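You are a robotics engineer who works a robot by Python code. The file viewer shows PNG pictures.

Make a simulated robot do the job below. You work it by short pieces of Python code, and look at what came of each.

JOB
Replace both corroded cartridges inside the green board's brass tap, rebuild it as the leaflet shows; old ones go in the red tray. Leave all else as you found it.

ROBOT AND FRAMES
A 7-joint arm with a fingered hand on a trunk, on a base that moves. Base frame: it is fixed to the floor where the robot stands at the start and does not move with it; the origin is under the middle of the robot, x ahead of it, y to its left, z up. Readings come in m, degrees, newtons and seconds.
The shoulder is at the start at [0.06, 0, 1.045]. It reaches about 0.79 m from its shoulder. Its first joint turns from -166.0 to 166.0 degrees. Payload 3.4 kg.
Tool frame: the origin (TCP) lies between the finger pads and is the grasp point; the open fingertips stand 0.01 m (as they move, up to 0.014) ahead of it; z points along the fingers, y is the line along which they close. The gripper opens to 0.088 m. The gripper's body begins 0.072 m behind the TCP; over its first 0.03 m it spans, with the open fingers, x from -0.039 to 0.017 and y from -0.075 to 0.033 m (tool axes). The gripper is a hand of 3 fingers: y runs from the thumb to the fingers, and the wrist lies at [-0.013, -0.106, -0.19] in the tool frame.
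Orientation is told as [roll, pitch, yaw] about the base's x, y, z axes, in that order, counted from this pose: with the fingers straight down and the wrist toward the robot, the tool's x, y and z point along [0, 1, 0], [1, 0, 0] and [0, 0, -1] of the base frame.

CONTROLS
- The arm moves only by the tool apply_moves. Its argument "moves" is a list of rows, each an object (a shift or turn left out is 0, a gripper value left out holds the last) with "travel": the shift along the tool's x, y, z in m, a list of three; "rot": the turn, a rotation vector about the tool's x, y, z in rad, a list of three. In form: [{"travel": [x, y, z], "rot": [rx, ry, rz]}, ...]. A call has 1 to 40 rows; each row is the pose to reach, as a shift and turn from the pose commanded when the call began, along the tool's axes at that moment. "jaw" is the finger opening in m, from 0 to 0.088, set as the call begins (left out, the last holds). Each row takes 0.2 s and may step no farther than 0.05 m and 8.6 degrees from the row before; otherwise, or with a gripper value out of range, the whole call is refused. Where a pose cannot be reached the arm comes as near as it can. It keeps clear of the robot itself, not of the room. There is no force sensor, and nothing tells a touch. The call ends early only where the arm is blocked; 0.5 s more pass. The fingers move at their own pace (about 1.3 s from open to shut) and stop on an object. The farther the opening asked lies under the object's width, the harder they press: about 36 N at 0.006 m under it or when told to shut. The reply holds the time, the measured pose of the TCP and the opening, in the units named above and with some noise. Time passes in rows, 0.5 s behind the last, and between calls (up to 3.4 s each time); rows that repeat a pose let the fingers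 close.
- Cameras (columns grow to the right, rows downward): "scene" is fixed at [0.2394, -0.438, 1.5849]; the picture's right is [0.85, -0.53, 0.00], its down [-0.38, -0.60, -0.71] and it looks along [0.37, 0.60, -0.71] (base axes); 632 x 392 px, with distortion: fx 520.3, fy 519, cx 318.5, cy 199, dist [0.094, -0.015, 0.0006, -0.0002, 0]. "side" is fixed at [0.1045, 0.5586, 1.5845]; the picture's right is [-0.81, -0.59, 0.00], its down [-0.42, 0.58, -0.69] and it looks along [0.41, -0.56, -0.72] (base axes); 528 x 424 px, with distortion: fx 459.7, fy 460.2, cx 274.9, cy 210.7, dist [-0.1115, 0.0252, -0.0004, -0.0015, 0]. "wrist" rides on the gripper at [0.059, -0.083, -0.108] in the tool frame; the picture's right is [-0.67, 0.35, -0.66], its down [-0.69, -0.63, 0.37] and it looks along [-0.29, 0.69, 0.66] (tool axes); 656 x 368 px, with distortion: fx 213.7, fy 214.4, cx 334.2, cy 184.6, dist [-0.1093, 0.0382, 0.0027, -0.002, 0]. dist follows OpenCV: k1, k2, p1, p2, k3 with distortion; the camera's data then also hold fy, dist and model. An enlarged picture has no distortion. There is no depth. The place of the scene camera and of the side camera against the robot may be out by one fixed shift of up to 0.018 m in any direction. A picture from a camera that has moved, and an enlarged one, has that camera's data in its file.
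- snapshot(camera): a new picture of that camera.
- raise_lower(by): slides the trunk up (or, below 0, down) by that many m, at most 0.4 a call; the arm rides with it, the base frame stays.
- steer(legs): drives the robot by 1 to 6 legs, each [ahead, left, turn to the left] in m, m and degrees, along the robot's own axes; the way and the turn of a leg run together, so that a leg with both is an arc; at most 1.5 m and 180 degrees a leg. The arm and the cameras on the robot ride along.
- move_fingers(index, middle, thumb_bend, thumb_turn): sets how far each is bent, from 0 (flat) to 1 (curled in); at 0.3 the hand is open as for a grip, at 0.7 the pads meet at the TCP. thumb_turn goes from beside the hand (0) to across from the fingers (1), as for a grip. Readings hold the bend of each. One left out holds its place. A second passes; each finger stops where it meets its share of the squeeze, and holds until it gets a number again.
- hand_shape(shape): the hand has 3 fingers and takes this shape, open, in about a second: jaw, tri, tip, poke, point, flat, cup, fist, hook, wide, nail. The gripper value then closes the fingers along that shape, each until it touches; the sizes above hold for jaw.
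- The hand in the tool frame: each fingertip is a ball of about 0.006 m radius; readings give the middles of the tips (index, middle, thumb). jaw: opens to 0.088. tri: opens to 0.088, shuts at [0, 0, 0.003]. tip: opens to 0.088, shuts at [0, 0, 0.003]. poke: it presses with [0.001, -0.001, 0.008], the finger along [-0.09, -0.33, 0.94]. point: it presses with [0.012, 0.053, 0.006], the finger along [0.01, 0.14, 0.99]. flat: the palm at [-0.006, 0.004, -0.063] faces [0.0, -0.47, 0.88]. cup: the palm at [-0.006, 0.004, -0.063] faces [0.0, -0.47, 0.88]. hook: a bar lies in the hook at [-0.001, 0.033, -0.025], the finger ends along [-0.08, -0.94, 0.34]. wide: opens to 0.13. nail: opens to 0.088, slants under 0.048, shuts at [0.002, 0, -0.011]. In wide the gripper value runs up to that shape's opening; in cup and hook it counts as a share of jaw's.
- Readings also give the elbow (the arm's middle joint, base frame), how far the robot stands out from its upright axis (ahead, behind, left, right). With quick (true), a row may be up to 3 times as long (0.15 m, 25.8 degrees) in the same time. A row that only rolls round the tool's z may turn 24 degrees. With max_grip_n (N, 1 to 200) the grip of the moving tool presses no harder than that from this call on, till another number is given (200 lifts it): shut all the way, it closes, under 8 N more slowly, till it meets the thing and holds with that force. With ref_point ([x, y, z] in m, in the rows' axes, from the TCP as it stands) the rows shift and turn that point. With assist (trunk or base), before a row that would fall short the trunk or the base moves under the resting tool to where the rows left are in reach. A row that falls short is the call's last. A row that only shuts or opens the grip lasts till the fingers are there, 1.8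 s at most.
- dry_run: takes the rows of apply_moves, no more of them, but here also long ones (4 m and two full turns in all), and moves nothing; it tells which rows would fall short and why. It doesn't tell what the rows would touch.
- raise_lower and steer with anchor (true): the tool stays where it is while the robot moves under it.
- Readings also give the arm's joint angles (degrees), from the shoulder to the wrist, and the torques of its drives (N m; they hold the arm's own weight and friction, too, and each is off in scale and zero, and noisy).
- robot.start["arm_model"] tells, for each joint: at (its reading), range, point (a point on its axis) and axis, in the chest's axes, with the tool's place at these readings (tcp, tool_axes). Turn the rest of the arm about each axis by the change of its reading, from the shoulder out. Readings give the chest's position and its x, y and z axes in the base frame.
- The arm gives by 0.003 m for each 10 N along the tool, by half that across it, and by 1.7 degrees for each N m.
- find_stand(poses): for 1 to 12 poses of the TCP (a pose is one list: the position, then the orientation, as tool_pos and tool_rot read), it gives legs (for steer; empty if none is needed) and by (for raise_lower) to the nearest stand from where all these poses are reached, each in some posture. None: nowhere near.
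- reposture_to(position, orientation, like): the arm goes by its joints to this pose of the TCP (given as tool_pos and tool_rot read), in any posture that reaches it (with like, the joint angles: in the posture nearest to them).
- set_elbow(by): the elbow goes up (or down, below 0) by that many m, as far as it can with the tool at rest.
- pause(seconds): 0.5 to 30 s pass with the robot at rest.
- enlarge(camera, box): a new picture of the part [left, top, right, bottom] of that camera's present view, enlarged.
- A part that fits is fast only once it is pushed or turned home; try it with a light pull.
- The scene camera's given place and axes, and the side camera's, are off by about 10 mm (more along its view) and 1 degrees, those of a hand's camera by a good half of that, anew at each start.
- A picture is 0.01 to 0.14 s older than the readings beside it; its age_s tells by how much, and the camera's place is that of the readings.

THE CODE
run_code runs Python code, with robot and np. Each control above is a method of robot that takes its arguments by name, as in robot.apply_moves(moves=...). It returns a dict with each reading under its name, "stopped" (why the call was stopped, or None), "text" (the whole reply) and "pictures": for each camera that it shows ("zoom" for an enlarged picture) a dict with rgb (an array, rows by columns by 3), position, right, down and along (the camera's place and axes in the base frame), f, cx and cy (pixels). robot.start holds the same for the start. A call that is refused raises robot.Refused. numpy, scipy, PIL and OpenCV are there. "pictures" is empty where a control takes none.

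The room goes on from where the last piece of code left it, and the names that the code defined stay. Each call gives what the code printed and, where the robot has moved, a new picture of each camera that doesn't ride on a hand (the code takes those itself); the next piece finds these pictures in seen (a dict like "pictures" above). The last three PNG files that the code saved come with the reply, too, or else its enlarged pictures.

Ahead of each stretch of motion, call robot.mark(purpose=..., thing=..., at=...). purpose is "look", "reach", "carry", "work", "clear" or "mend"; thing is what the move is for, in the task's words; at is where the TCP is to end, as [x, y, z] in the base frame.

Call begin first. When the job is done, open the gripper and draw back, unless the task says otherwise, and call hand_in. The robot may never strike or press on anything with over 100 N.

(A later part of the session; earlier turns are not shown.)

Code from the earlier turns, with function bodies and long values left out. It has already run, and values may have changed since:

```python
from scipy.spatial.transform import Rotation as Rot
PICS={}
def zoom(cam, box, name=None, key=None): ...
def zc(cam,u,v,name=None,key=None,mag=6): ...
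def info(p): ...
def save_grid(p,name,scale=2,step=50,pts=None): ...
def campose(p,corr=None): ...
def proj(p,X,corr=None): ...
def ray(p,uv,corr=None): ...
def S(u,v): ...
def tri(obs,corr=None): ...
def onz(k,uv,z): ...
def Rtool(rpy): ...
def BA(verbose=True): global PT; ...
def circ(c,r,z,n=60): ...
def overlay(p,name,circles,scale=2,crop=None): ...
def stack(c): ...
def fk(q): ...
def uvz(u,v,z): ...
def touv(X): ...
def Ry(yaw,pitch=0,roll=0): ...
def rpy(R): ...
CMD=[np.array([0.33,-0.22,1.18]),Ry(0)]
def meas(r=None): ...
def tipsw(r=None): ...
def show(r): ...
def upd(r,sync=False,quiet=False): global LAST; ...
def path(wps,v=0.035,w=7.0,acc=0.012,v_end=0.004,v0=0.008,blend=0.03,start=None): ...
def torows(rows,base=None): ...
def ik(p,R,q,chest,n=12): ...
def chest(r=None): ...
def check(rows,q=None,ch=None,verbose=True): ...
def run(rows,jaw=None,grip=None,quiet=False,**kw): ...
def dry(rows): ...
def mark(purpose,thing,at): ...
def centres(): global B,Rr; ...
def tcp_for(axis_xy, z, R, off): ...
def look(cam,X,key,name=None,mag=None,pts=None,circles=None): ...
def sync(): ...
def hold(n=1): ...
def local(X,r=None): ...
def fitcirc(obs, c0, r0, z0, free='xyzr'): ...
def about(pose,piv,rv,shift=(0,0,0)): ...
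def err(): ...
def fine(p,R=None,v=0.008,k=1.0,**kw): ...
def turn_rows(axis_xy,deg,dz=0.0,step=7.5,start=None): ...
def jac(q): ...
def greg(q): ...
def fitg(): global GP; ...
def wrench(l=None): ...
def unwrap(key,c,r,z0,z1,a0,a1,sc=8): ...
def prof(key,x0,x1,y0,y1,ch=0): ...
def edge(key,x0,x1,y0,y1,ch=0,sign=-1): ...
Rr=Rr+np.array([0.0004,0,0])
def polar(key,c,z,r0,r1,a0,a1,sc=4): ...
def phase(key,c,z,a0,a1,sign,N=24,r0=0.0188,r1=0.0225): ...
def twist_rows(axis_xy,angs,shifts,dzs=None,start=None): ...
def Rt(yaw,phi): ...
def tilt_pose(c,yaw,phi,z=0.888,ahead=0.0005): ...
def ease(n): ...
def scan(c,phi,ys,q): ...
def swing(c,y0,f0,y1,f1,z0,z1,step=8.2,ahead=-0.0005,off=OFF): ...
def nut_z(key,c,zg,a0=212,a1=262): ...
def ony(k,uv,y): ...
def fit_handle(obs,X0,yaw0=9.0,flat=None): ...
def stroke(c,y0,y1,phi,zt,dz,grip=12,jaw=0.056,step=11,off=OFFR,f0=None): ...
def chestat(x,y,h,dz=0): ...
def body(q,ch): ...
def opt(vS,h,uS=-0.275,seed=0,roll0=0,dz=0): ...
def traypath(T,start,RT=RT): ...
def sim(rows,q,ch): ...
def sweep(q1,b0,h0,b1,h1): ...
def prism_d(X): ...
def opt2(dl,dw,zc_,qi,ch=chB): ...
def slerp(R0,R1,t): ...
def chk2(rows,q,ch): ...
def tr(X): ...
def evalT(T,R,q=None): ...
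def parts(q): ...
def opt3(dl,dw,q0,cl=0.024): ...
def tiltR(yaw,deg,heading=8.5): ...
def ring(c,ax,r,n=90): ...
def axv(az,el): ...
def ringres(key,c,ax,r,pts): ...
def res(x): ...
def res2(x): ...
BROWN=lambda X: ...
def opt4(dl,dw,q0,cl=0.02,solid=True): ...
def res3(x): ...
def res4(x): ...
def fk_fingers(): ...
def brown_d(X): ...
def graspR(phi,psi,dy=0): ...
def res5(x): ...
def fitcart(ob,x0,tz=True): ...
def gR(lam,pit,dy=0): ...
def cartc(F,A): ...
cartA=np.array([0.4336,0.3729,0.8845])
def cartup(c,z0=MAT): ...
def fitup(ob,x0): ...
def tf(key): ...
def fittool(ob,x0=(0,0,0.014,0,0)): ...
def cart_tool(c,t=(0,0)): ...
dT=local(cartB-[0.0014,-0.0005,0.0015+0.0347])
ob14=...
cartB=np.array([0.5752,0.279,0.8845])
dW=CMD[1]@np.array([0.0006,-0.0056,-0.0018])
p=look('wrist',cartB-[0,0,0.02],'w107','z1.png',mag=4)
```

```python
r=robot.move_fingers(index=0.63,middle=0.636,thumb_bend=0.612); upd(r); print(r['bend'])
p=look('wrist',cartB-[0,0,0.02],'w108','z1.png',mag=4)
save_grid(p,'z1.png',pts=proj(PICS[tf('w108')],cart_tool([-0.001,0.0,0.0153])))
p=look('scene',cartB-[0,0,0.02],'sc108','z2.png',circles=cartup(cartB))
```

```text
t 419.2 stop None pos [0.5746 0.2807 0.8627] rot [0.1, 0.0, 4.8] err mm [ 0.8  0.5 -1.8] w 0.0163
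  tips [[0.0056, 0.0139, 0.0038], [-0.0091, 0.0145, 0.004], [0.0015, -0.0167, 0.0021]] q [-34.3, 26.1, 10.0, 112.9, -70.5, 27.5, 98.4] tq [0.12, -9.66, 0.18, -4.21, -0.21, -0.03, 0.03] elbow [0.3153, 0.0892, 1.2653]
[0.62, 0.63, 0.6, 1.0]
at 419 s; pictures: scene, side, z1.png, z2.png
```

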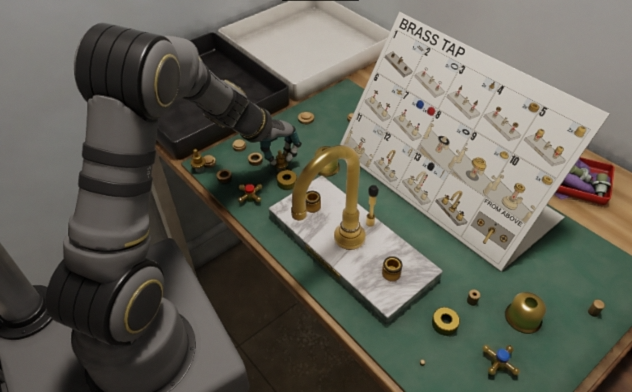

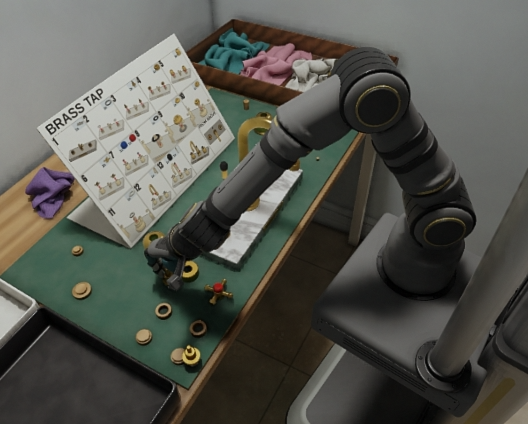

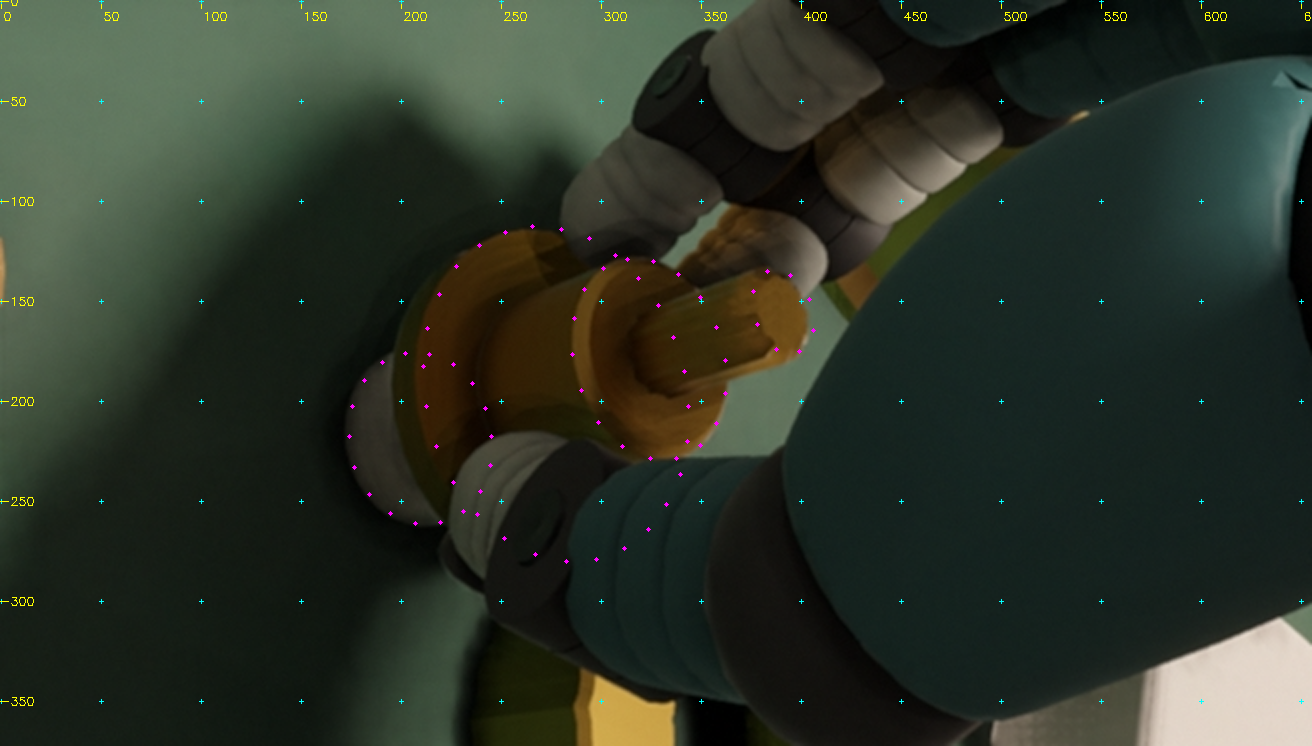

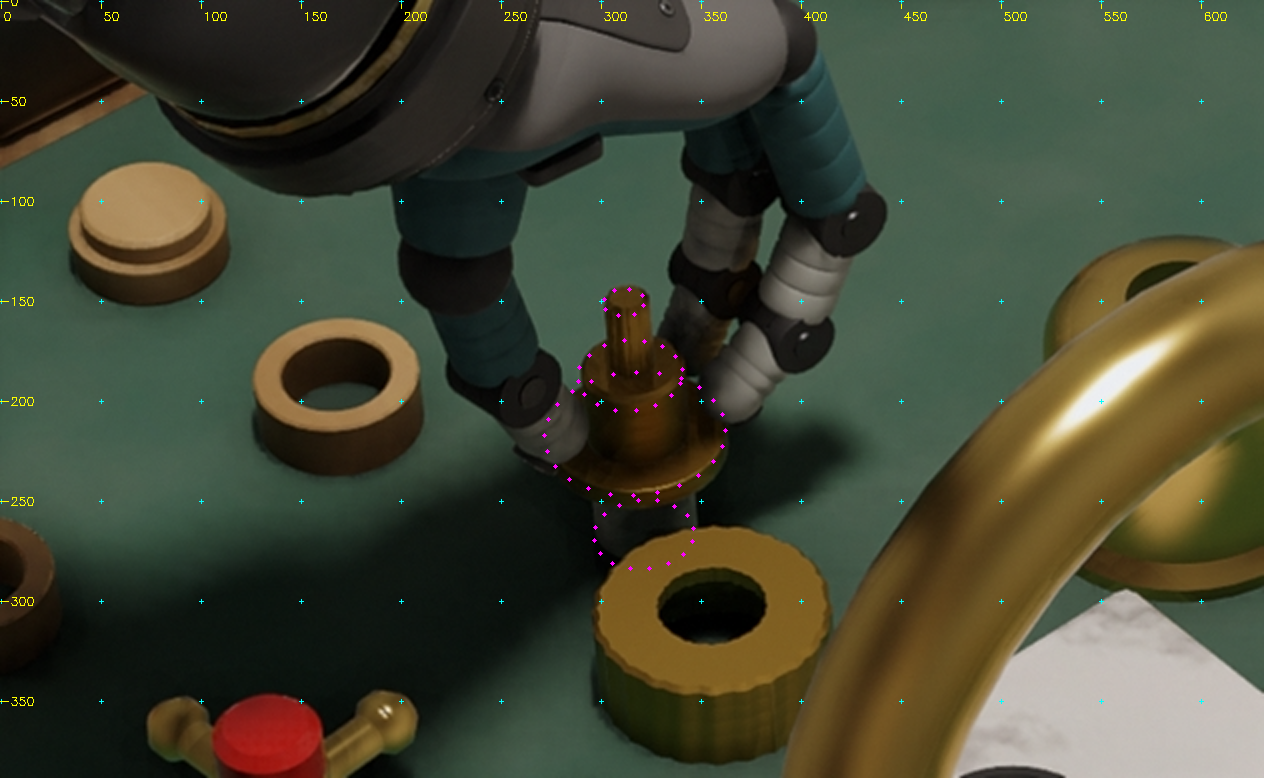

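```python
r=robot.move_fingers(index=0.648,middle=0.666,thumb_bend=0.646); upd(r); print(r['bend'])
p=look('wrist',cartB-[0,0,0.02],'w109','z1.png',mag=4)
save_grid(p,'z1.png',pts=proj(PICS[tf('w109')],cart_tool([-0.001,0.0,0.0153])))
p=look('scene',cartB-[0,0,0.02],'sc109','z2.png',circles=cartup(cartB))
```

```text
t 420.4 stop None pos [0.5746 0.2807 0.8625] rot [0.1, 0.0, 4.8] err mm [ 0.8  0.5 -2. ] w 0.0117
  tips [[0.0054, 0.0125, 0.0039], [-0.0109, 0.01, 0.0033], [-0.0001, -0.0125, 0.0022]] q [-34.3, 26.1, 10.0, 112.9, -70.5, 27.5, 98.5] tq [0.13, -9.71, 0.28, -4.46, -0.22, 0.0, 0.06] elbow [0.3153, 0.0892, 1.2653]
[0.63, 0.67, 0.63, 1.0]
at 420 s; pictures: scene, side, z1.png, z2.png
```

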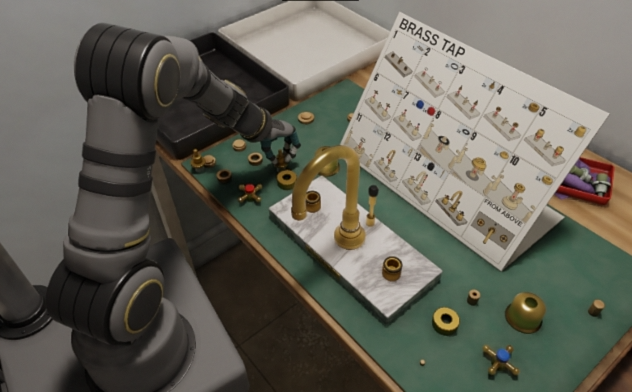

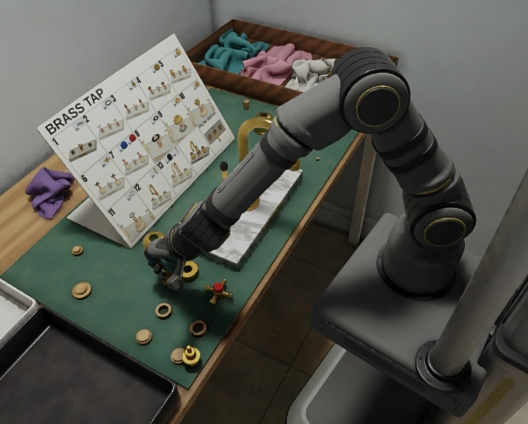

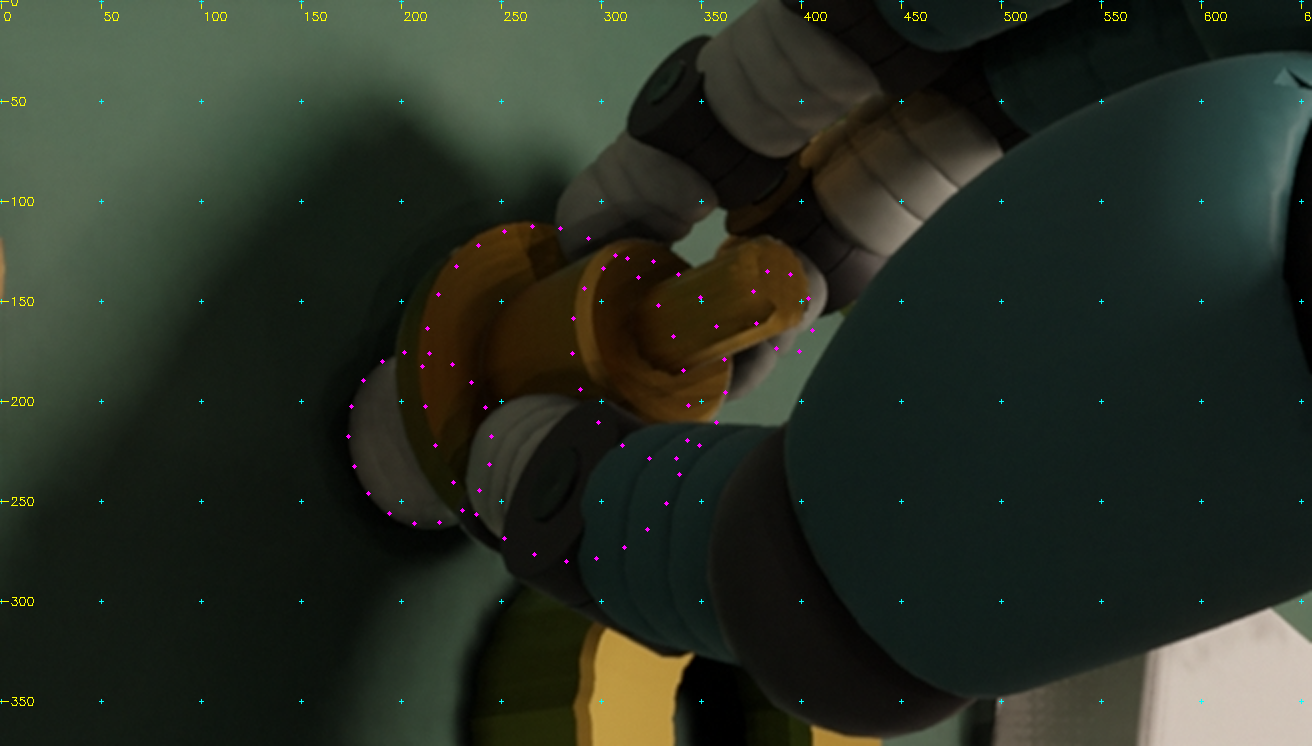

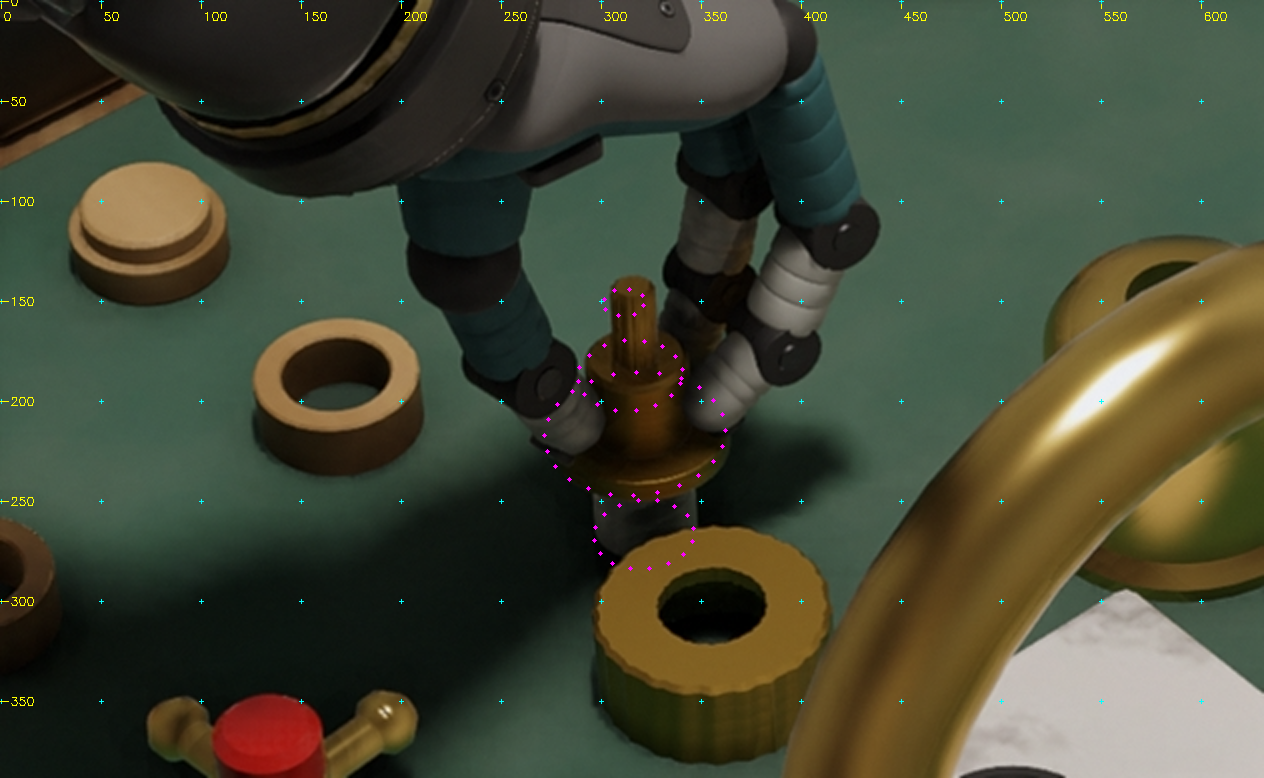

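```python
mark('carry','new cartridge (first)',np.r_[Rr[:2],0.90])
r=run(path([(CMD[0]+[0,0,0.011],CMD[1])],v=0.004,v0=0.002,v_end=0.003)); print(r['bend'],wrench())
p=look('wrist',cartB-[0,0,0.01],'w110','z1.png',mag=4)
save_grid(p,'z1.png',pts=proj(PICS[tf('w110')],cart_tool([-0.001,0.0,0.0153])))
p=look('scene',cartB-[0,0,0.02],'sc110','z2.png',circles=cartup(cartB))
```

```text
t 421.4 stop None pos [0.5748 0.281  0.8746] rot [0.1, 0.0, 4.8] err mm [ 1.   0.8 -0.9] w 0.0116
  tips [[0.0054, 0.0125, 0.0039], [-0.0109, 0.01, 0.0033], [0.0016, -0.0126, 0.0026]] q [-33.5, 24.6, 11.0, 112.9, -67.9, 28.3, 95.6] tq [0.77, -10.19, 0.63, -4.77, -0.17, 0.07, 0.01] elbow [0.3126, 0.0845, 1.2674]
[0.63, 0.67, 0.64, 1.0] [-0.94 -0.28  2.83 -0.37  0.51 -0.23]
at 421 s; pictures: scene, side, z1.png, z2.png
```

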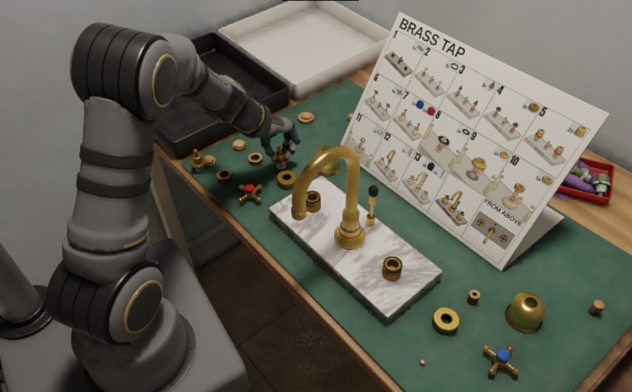

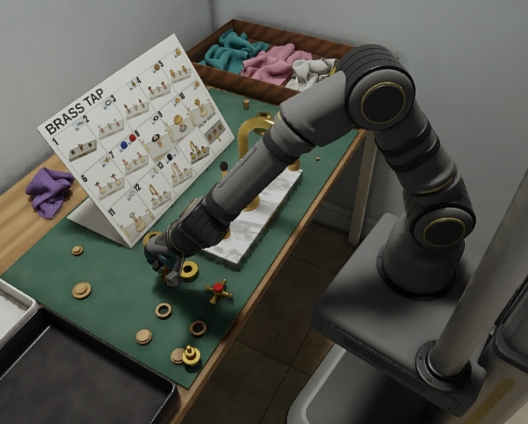

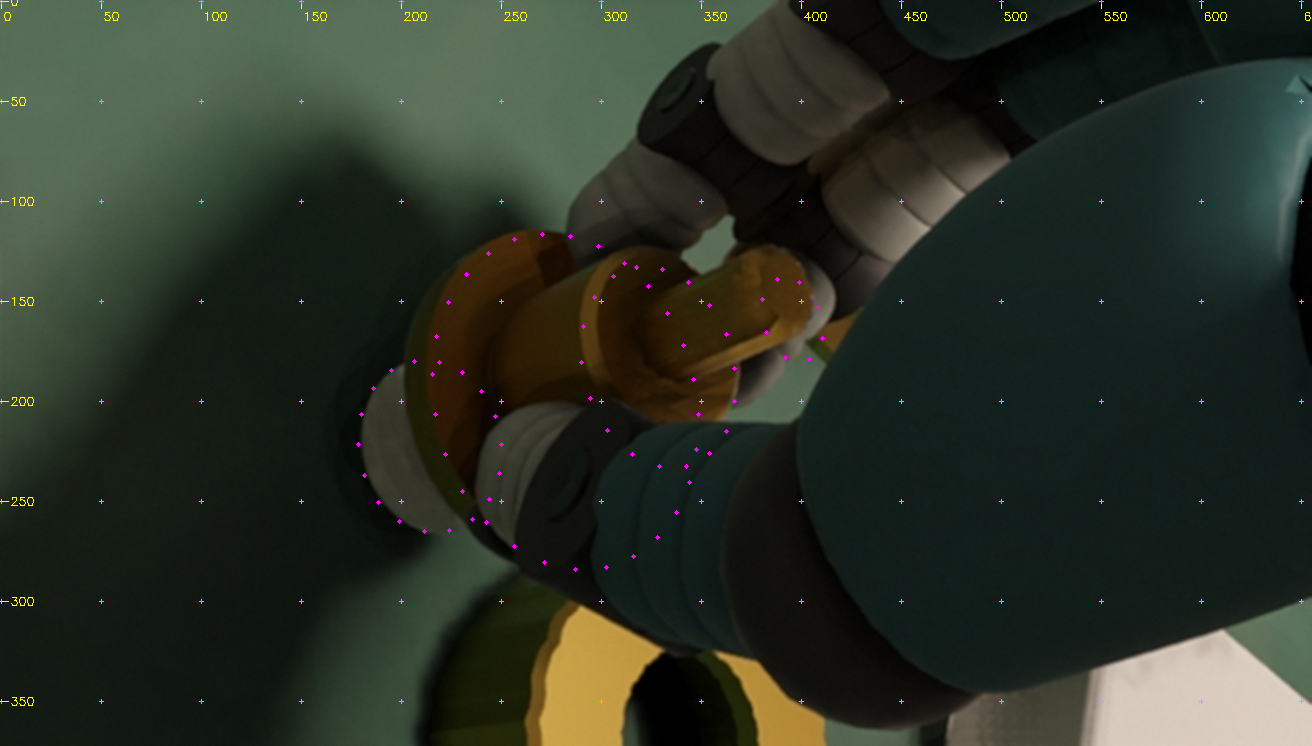

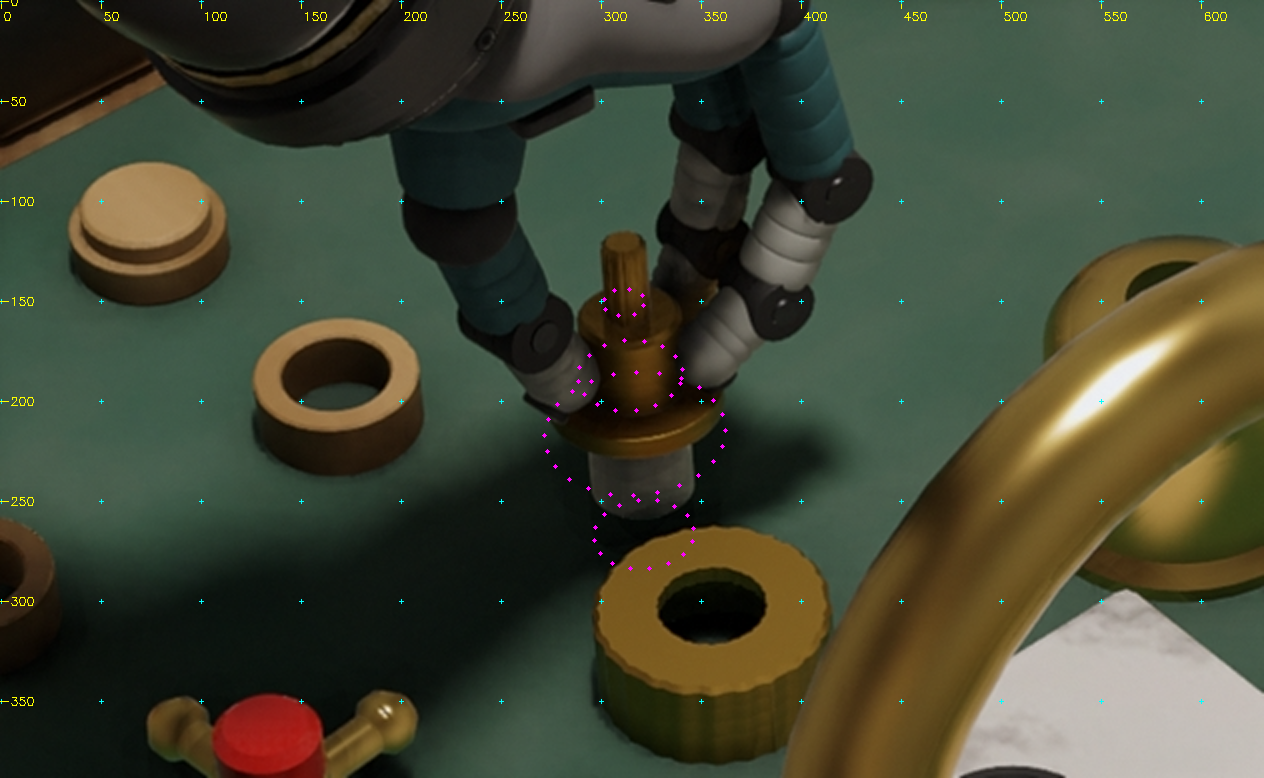

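```python
ob15=[('w110',-0.0045,0.0157,[(535,229),(485,250),(445,300),(427,370),(435,440),(460,495)]),
     ('w110',-0.0175,0.009,[(640,246),(600,265),(582,315),(588,370),(605,400),(738,370),(725,415),(680,258)]),
     ('w110',0.0198,0.0088,[(380,385),(362,435),(378,490),(425,532)]),('w110',-0.0345,0.0035,[(770,245),(800,265),(811,300),(795,333)])]
x=fittool(ob15)
def plumb(x,yaw):
    a=np.array([x[3],x[4],1.]); a/=np.linalg.norm(a); R0=Ry(yaw); ax=np.cross(a,[0,0,1.]); s=np.linalg.norm(ax)
    return R0@Rot.from_rotvec(ax/max(s,1e-9)*np.arcsin(s)).as_matrix(), x[:3]+0.0198*a
Ri,se=plumb(x,3); print(rpy(Ri),Ri@np.array([x[3],x[4],1.]))
BoreR=np.array([0.5654,0.1358,0.884]); TR=np.array([0.0013,-0.0008,0.0008])
ph=BoreR+[0,0,0.007]-Ri@se-TR
rows=path([(np.r_[CMD[0][:2],0.95],Ri),(np.r_[ph[:2],0.95],Ri),(ph,Ri)],v=0.025,v_end=0.002,blend=0.02); check(rows)
r=run(rows); print(r['bend'])
def cart_world(): pm,Rm=meas(); return pm+TR+cart_tool(x[:3],x[3:])@Rm.T
p=look('scene',BoreR+[0,0,0.015],'sc111','z1.png',circles=[cart_world(),circ(BoreR,0.0096,0.884,24)])
p=look('side',BoreR+[0,0,0.015],'si111','z2.png',circles=[cart_world(),circ(BoreR,0.0096,0.884,24)])
p=look('wrist',BoreR+[0,0,0.015],'w111','z3.png',mag=4)
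save_grid(p,'z3.png',pts=proj(PICS[tf('w111')],cart_tool(x[:3],x[3:])))
```

```text
tool: flange underside [-0.0001 -0.0002  0.0138] tilt deg [-3.2 -1.2] rms 4.4 stub end [-0.0012 -0.0006  0.0336]
[ 3.1672 -1.2172  2.9663] [-0.     -0.     -1.0018]
rows 12 clear {'spout': (0.025, 11, 8), 'leaf': (0.107, 0, 1), 'knob': (0.067, 11, 1)} ikerr 0.0001 q [-13.  -0.   9. 135. -52.  12.  68.] elbow [0.2306 0.0138 1.3062]
t 424.2 stop None pos [0.564  0.1359 0.9237] rot [2.9, -1.2, 3.1] err mm [-0.  -0.1 -0.1] w 0.0116
  tips [[0.0054, 0.0125, 0.0039], [-0.0109, 0.01, 0.0033], [0.0016, -0.0126, 0.0026]] q [-13.9, 0.1, 8.4, 134.6, -50.2, 12.6, 66.8] tq [0.25, -5.54, 0.0, -4.87, -0.12, -0.35, 0.07] elbow [0.2324, 0.0147, 1.3064]
[0.63, 0.67, 0.64, 1.0]
at 424 s; pictures: scene, side, z1.png, z2.png, z3.png
```

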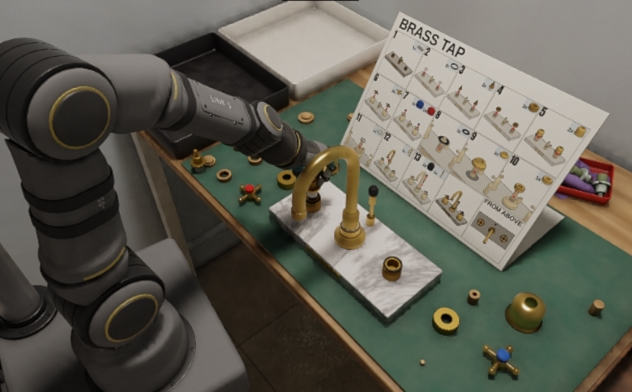

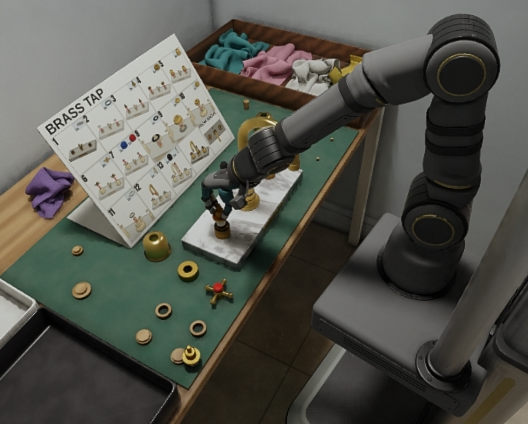

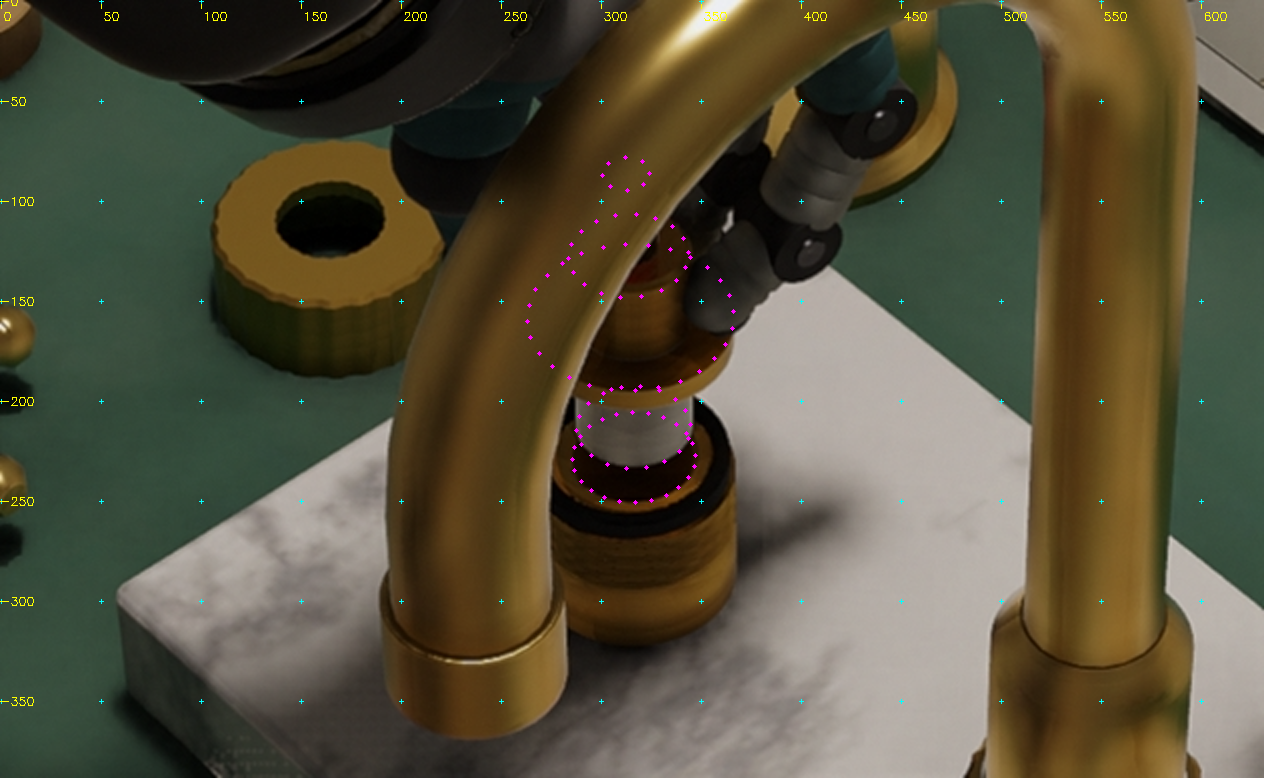

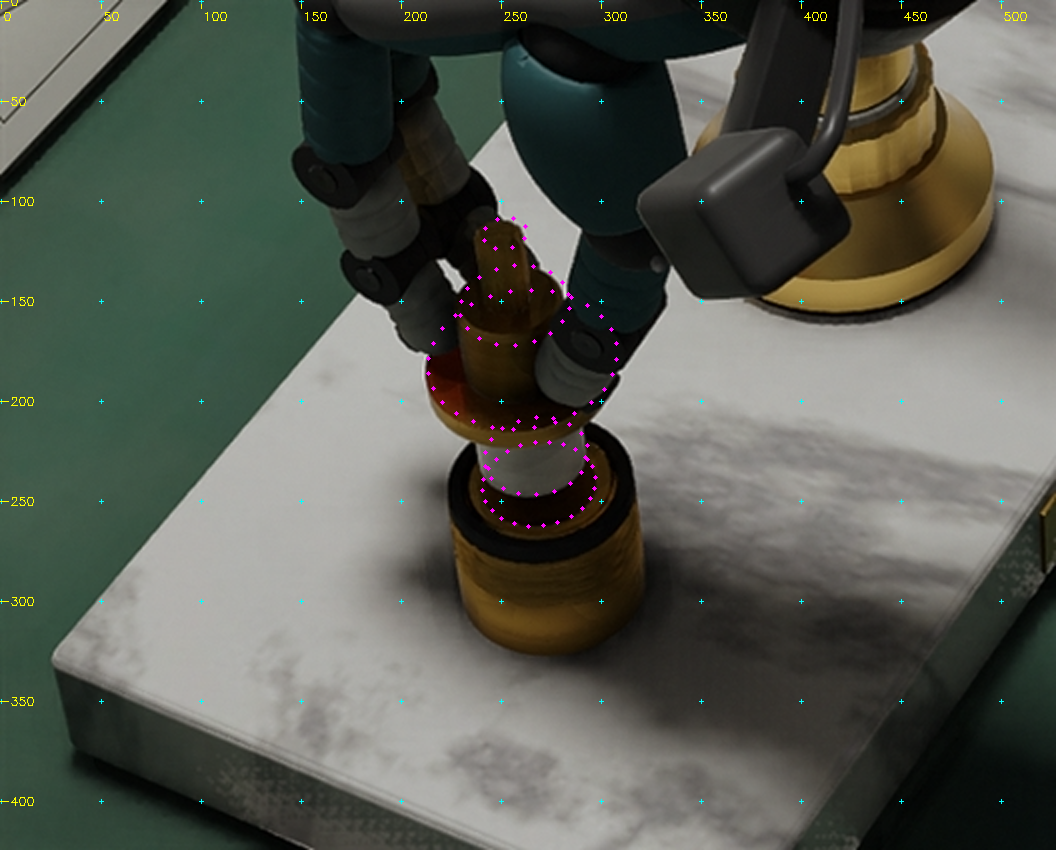

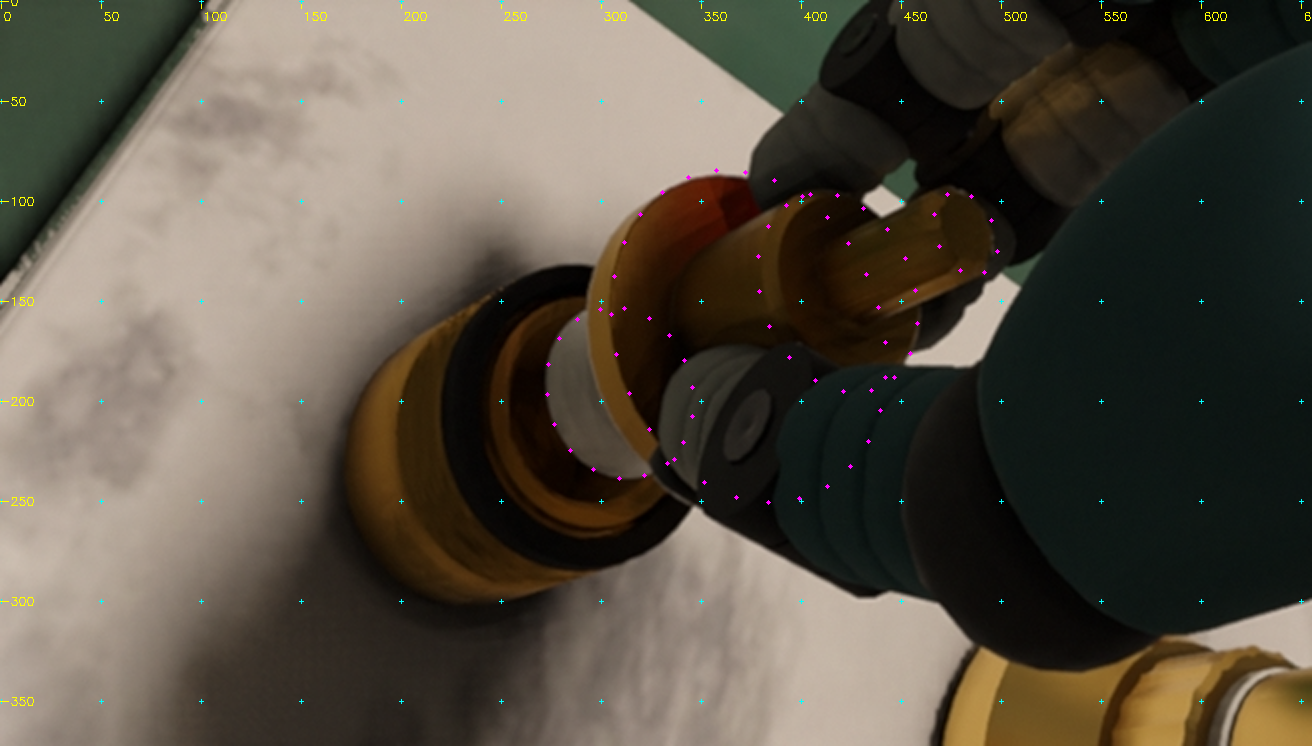

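```python
mark('work','new cartridge (first)',CMD[0]-[0,0,0.0255])
r=run(path([(CMD[0]+[0,0,-0.014],CMD[1])],v=0.004,v0=0.003,v_end=0.003)); w=wrench(); print(w)
p=look('scene',BoreR+[0,0,0.015],'sc112','z1.png',circles=[cart_world(),circ(BoreR,0.0096,0.884,24)])
p=look('side',BoreR+[0,0,0.015],'si112','z2.png',circles=[cart_world(),circ(BoreR,0.0096,0.884,24)])
```

```text
t 425.6 stop None pos [0.5653 0.1362 0.9099] rot [2.9, -1.2, 3.1] err mm [1.3 0.2 0.1] w 0.0116
  tips [[0.0054, 0.0125, 0.0039], [-0.0109, 0.01, 0.0033], [0.0016, -0.0126, 0.0026]] q [-14.6, 2.4, 7.8, 135.2, -62.5, 11.3, 79.3] tq [0.44, -5.87, 0.06, -4.9, -0.03, -0.16, 0.03] elbow [0.2402, 0.0147, 1.3033]
[ 1.57  0.88  0.89 -0.34  0.79 -0.18]
at 426 s; pictures: scene, side, z1.png, z2.png
```

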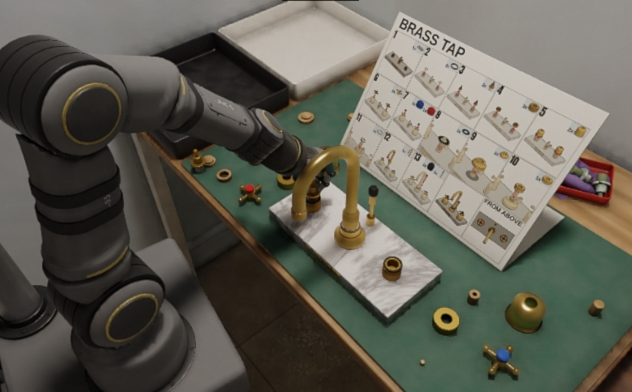

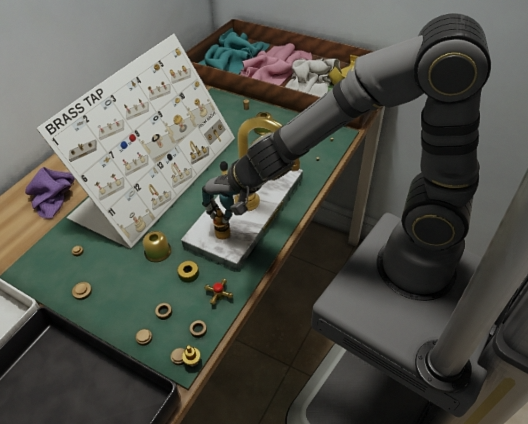

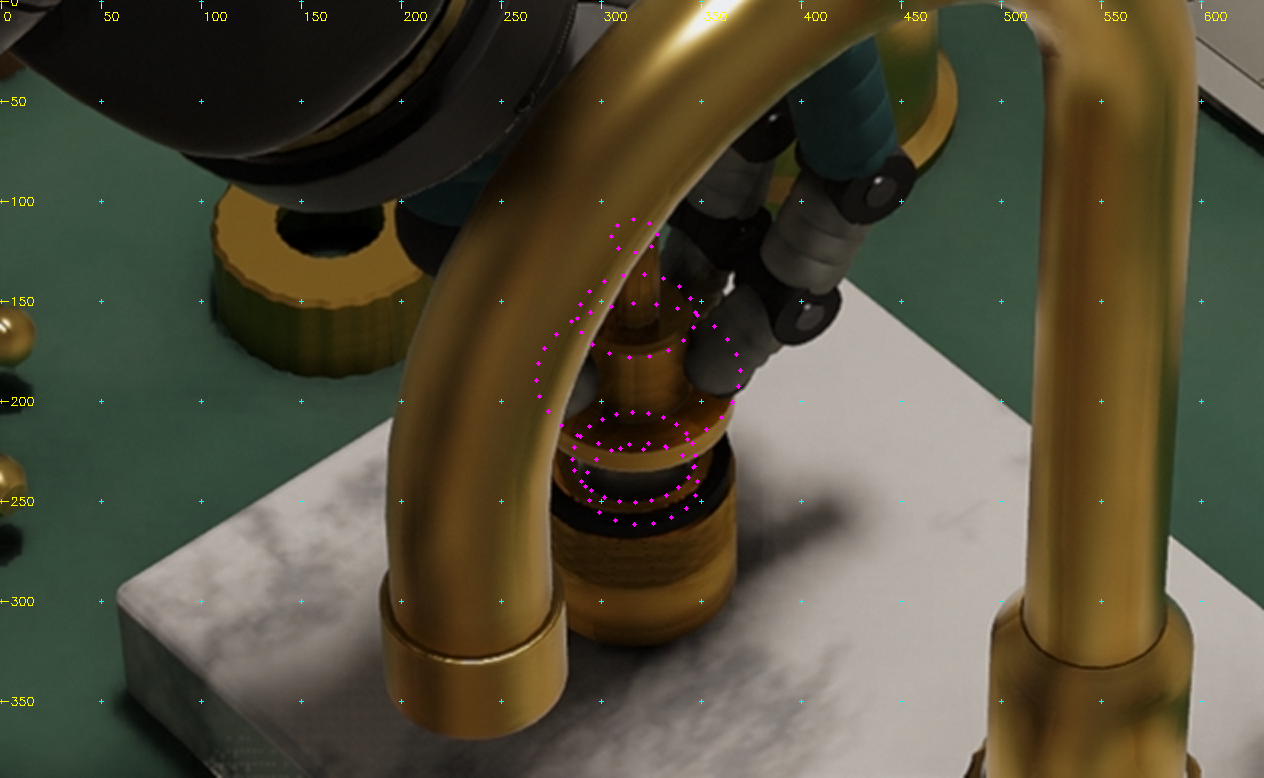

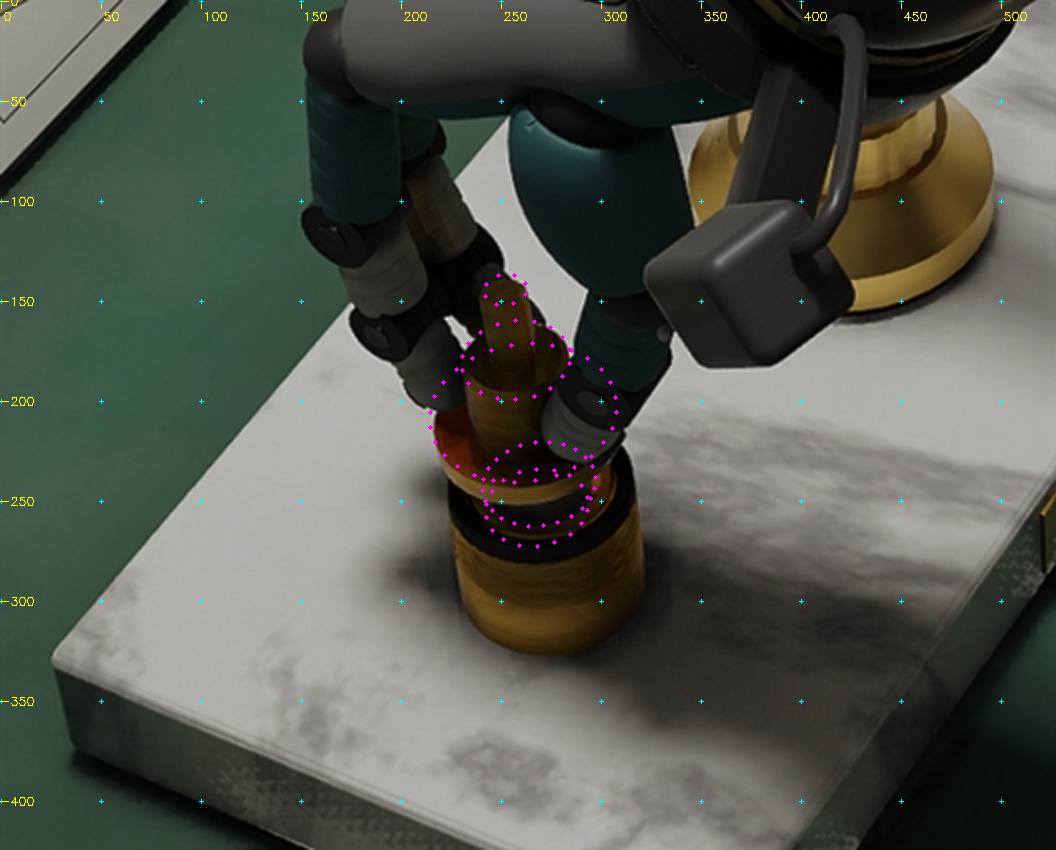

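```python
r=run(path([(CMD[0]+[0,0,-0.016],CMD[1])],v=0.004,v0=0.003,v_end=0.0015)); w=wrench(); print(w,r['bend'])
def seated(c): return cartup(c,0.8655)
p=look('scene',BoreR+[0,0,0.015],'sc113','z1.png',circles=seated(BoreR))
p=look('side',BoreR+[0,0,0.015],'si113','z2.png',circles=seated(BoreR))
```

```text
t 427.2 stop None pos [0.5641 0.1372 0.8988] rot [3.0, -1.2, 3.0] err mm [0.1 1.2 5. ] w 0.0117
  tips [[0.0042, 0.0125, 0.0032], [-0.0084, 0.0095, 0.0024], [0.0008, -0.0129, 0.0023]] q [-16.3, 4.9, 6.1, 135.6, -77.2, 10.5, 94.1] tq [-0.08, 2.73, 0.72, 1.59, 0.18, -0.24, -0.05] elbow [0.2507, 0.0207, 1.3004]
[  5.33   4.26 -25.04  -0.42   0.32  -0.31] [0.64, 0.67, 0.63, 1.0]
at 427 s; pictures: scene, side, z1.png, z2.png
```

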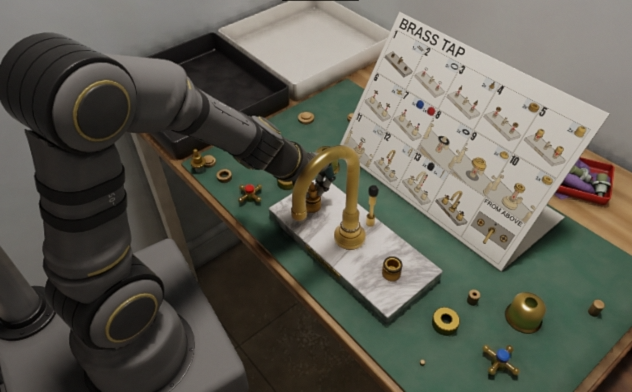

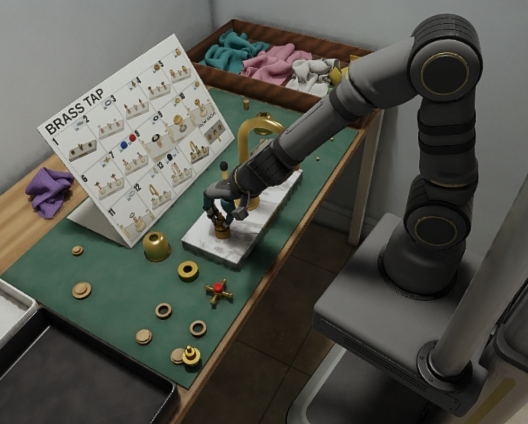

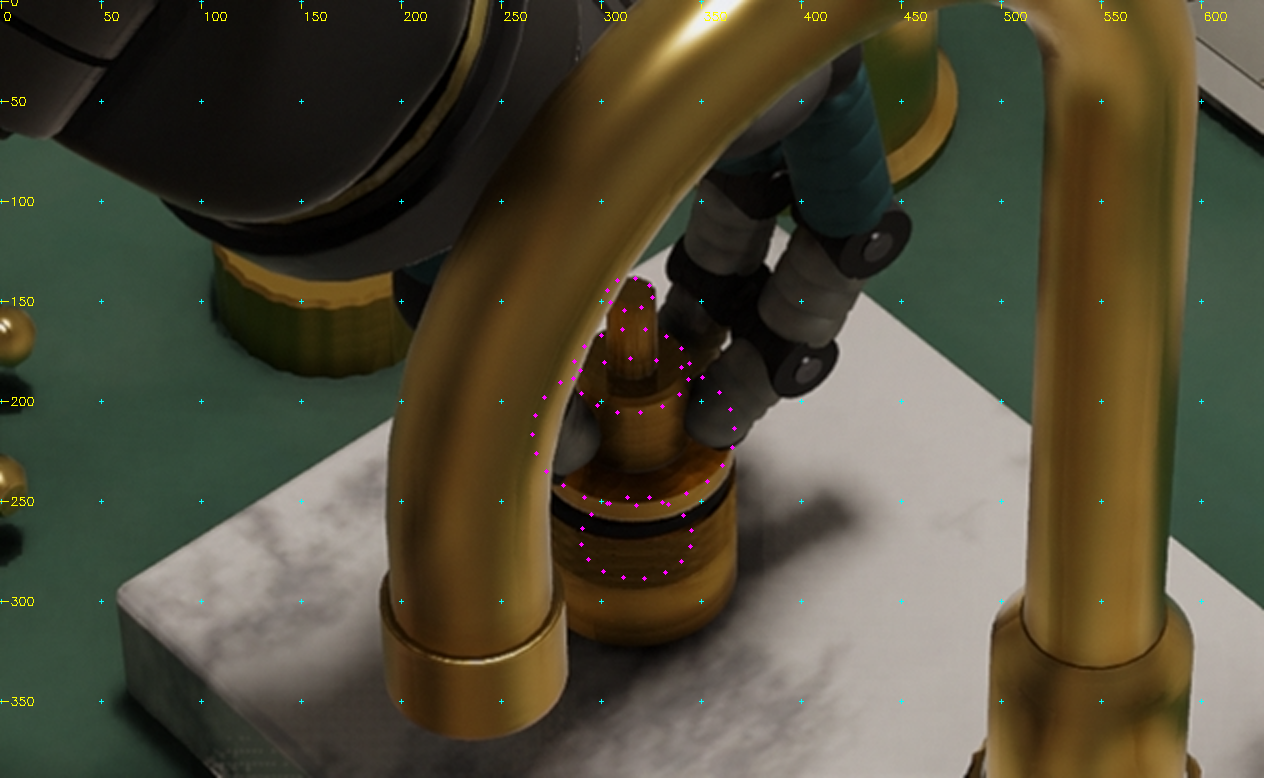

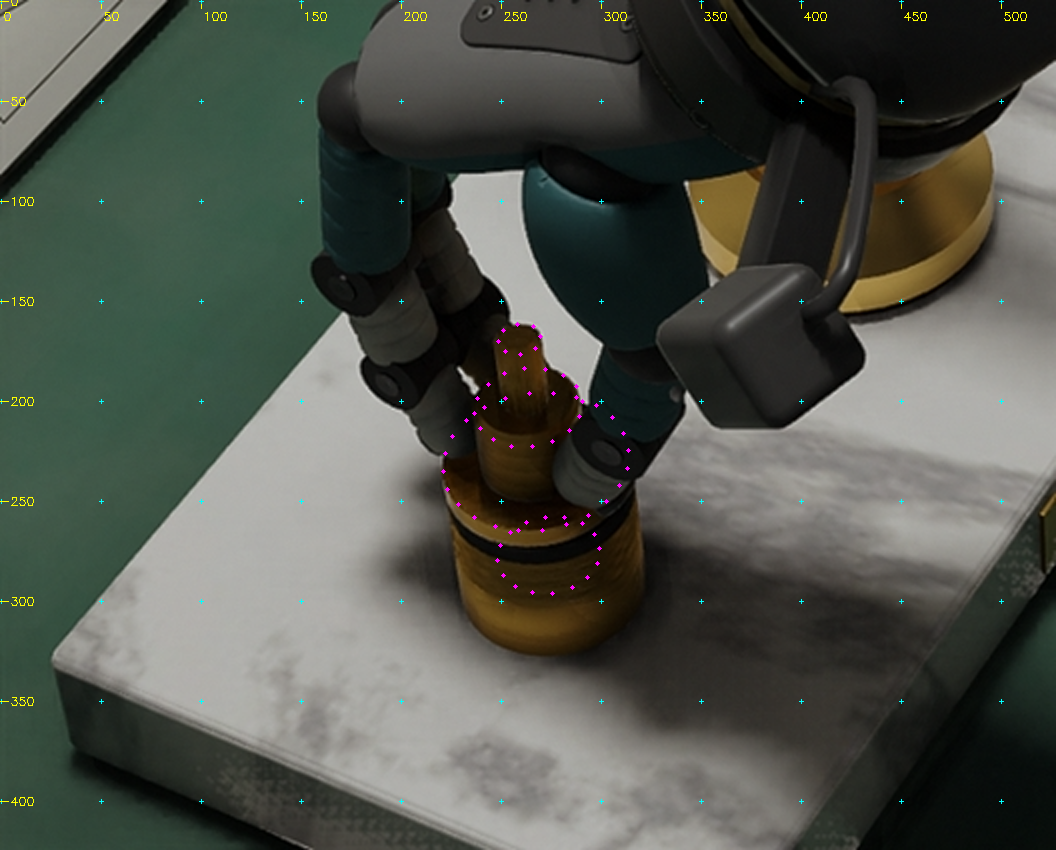

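```python
mark('clear','new cartridge (first)',CMD[0]+[0,0,0.05])
r=run([(CMD[0]+[0,0,0.003],CMD[1]),(CMD[0]+[0,0,0.0055],CMD[1])],jaw=0.034,quiet=True)
Rg=Ry(45); gc=tcp_for(cartA,0.8651,Rg,(-0.001,0))-[0.0012,-0.0005,0.0012]
rows=path([(np.r_[CMD[0][:2],0.95],CMD[1]),(np.r_[gc[:2],0.94],Rg),(gc+[0,0,0.008],Rg)],v=0.04,blend=0.03,v_end=0.003); check(rows)
mark('reach','new cartridge (second)',gc)
r=run(rows)
p=look('scene',BoreR+[0,0,0.015],'sc114r','z2.png',circles=seated(BoreR))
p=look('wrist',cartA-[0,0,0.02],'w114','z1.png',mag=4)
save_grid(p,'z1.png',pts=proj(PICS[tf('w114')],cart_tool([-0.001,0.0,0.0233])))
p=look('side',cartA-[0,0,0.02],'si114','z3.png',circles=cartup(cartA),pts=tipsw())
```

```text
rows 13 clear {'spout': (0.022, 0, 8), 'leaf': (0.141, 0, 1), 'knob': (0.067, 0, 1)} ikerr 0.0001 q [-48.  18.  13. 123. -79.  13.  89.] elbow [0.2692 0.0901 1.2814]
t 431.6 stop None pos [0.4324 0.3736 0.8707] rot [0.1, -0.1, 44.6] err mm [ 0.7 -0.5 -1.2] w 0.0327
  tips [[0.0048, 0.023, 0.0034], [-0.0092, 0.0231, 0.0027], [0.0, -0.0225, 0.0039]] q [-46.5, 18.5, 14.1, 123.2, -80.3, 12.8, 89.9] tq [0.67, -7.84, 0.56, -4.19, -0.15, -0.01, 0.09] elbow [0.2703, 0.0894, 1.2832]
at 432 s; pictures: scene, side, z2.png, z1.png, z3.png
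```

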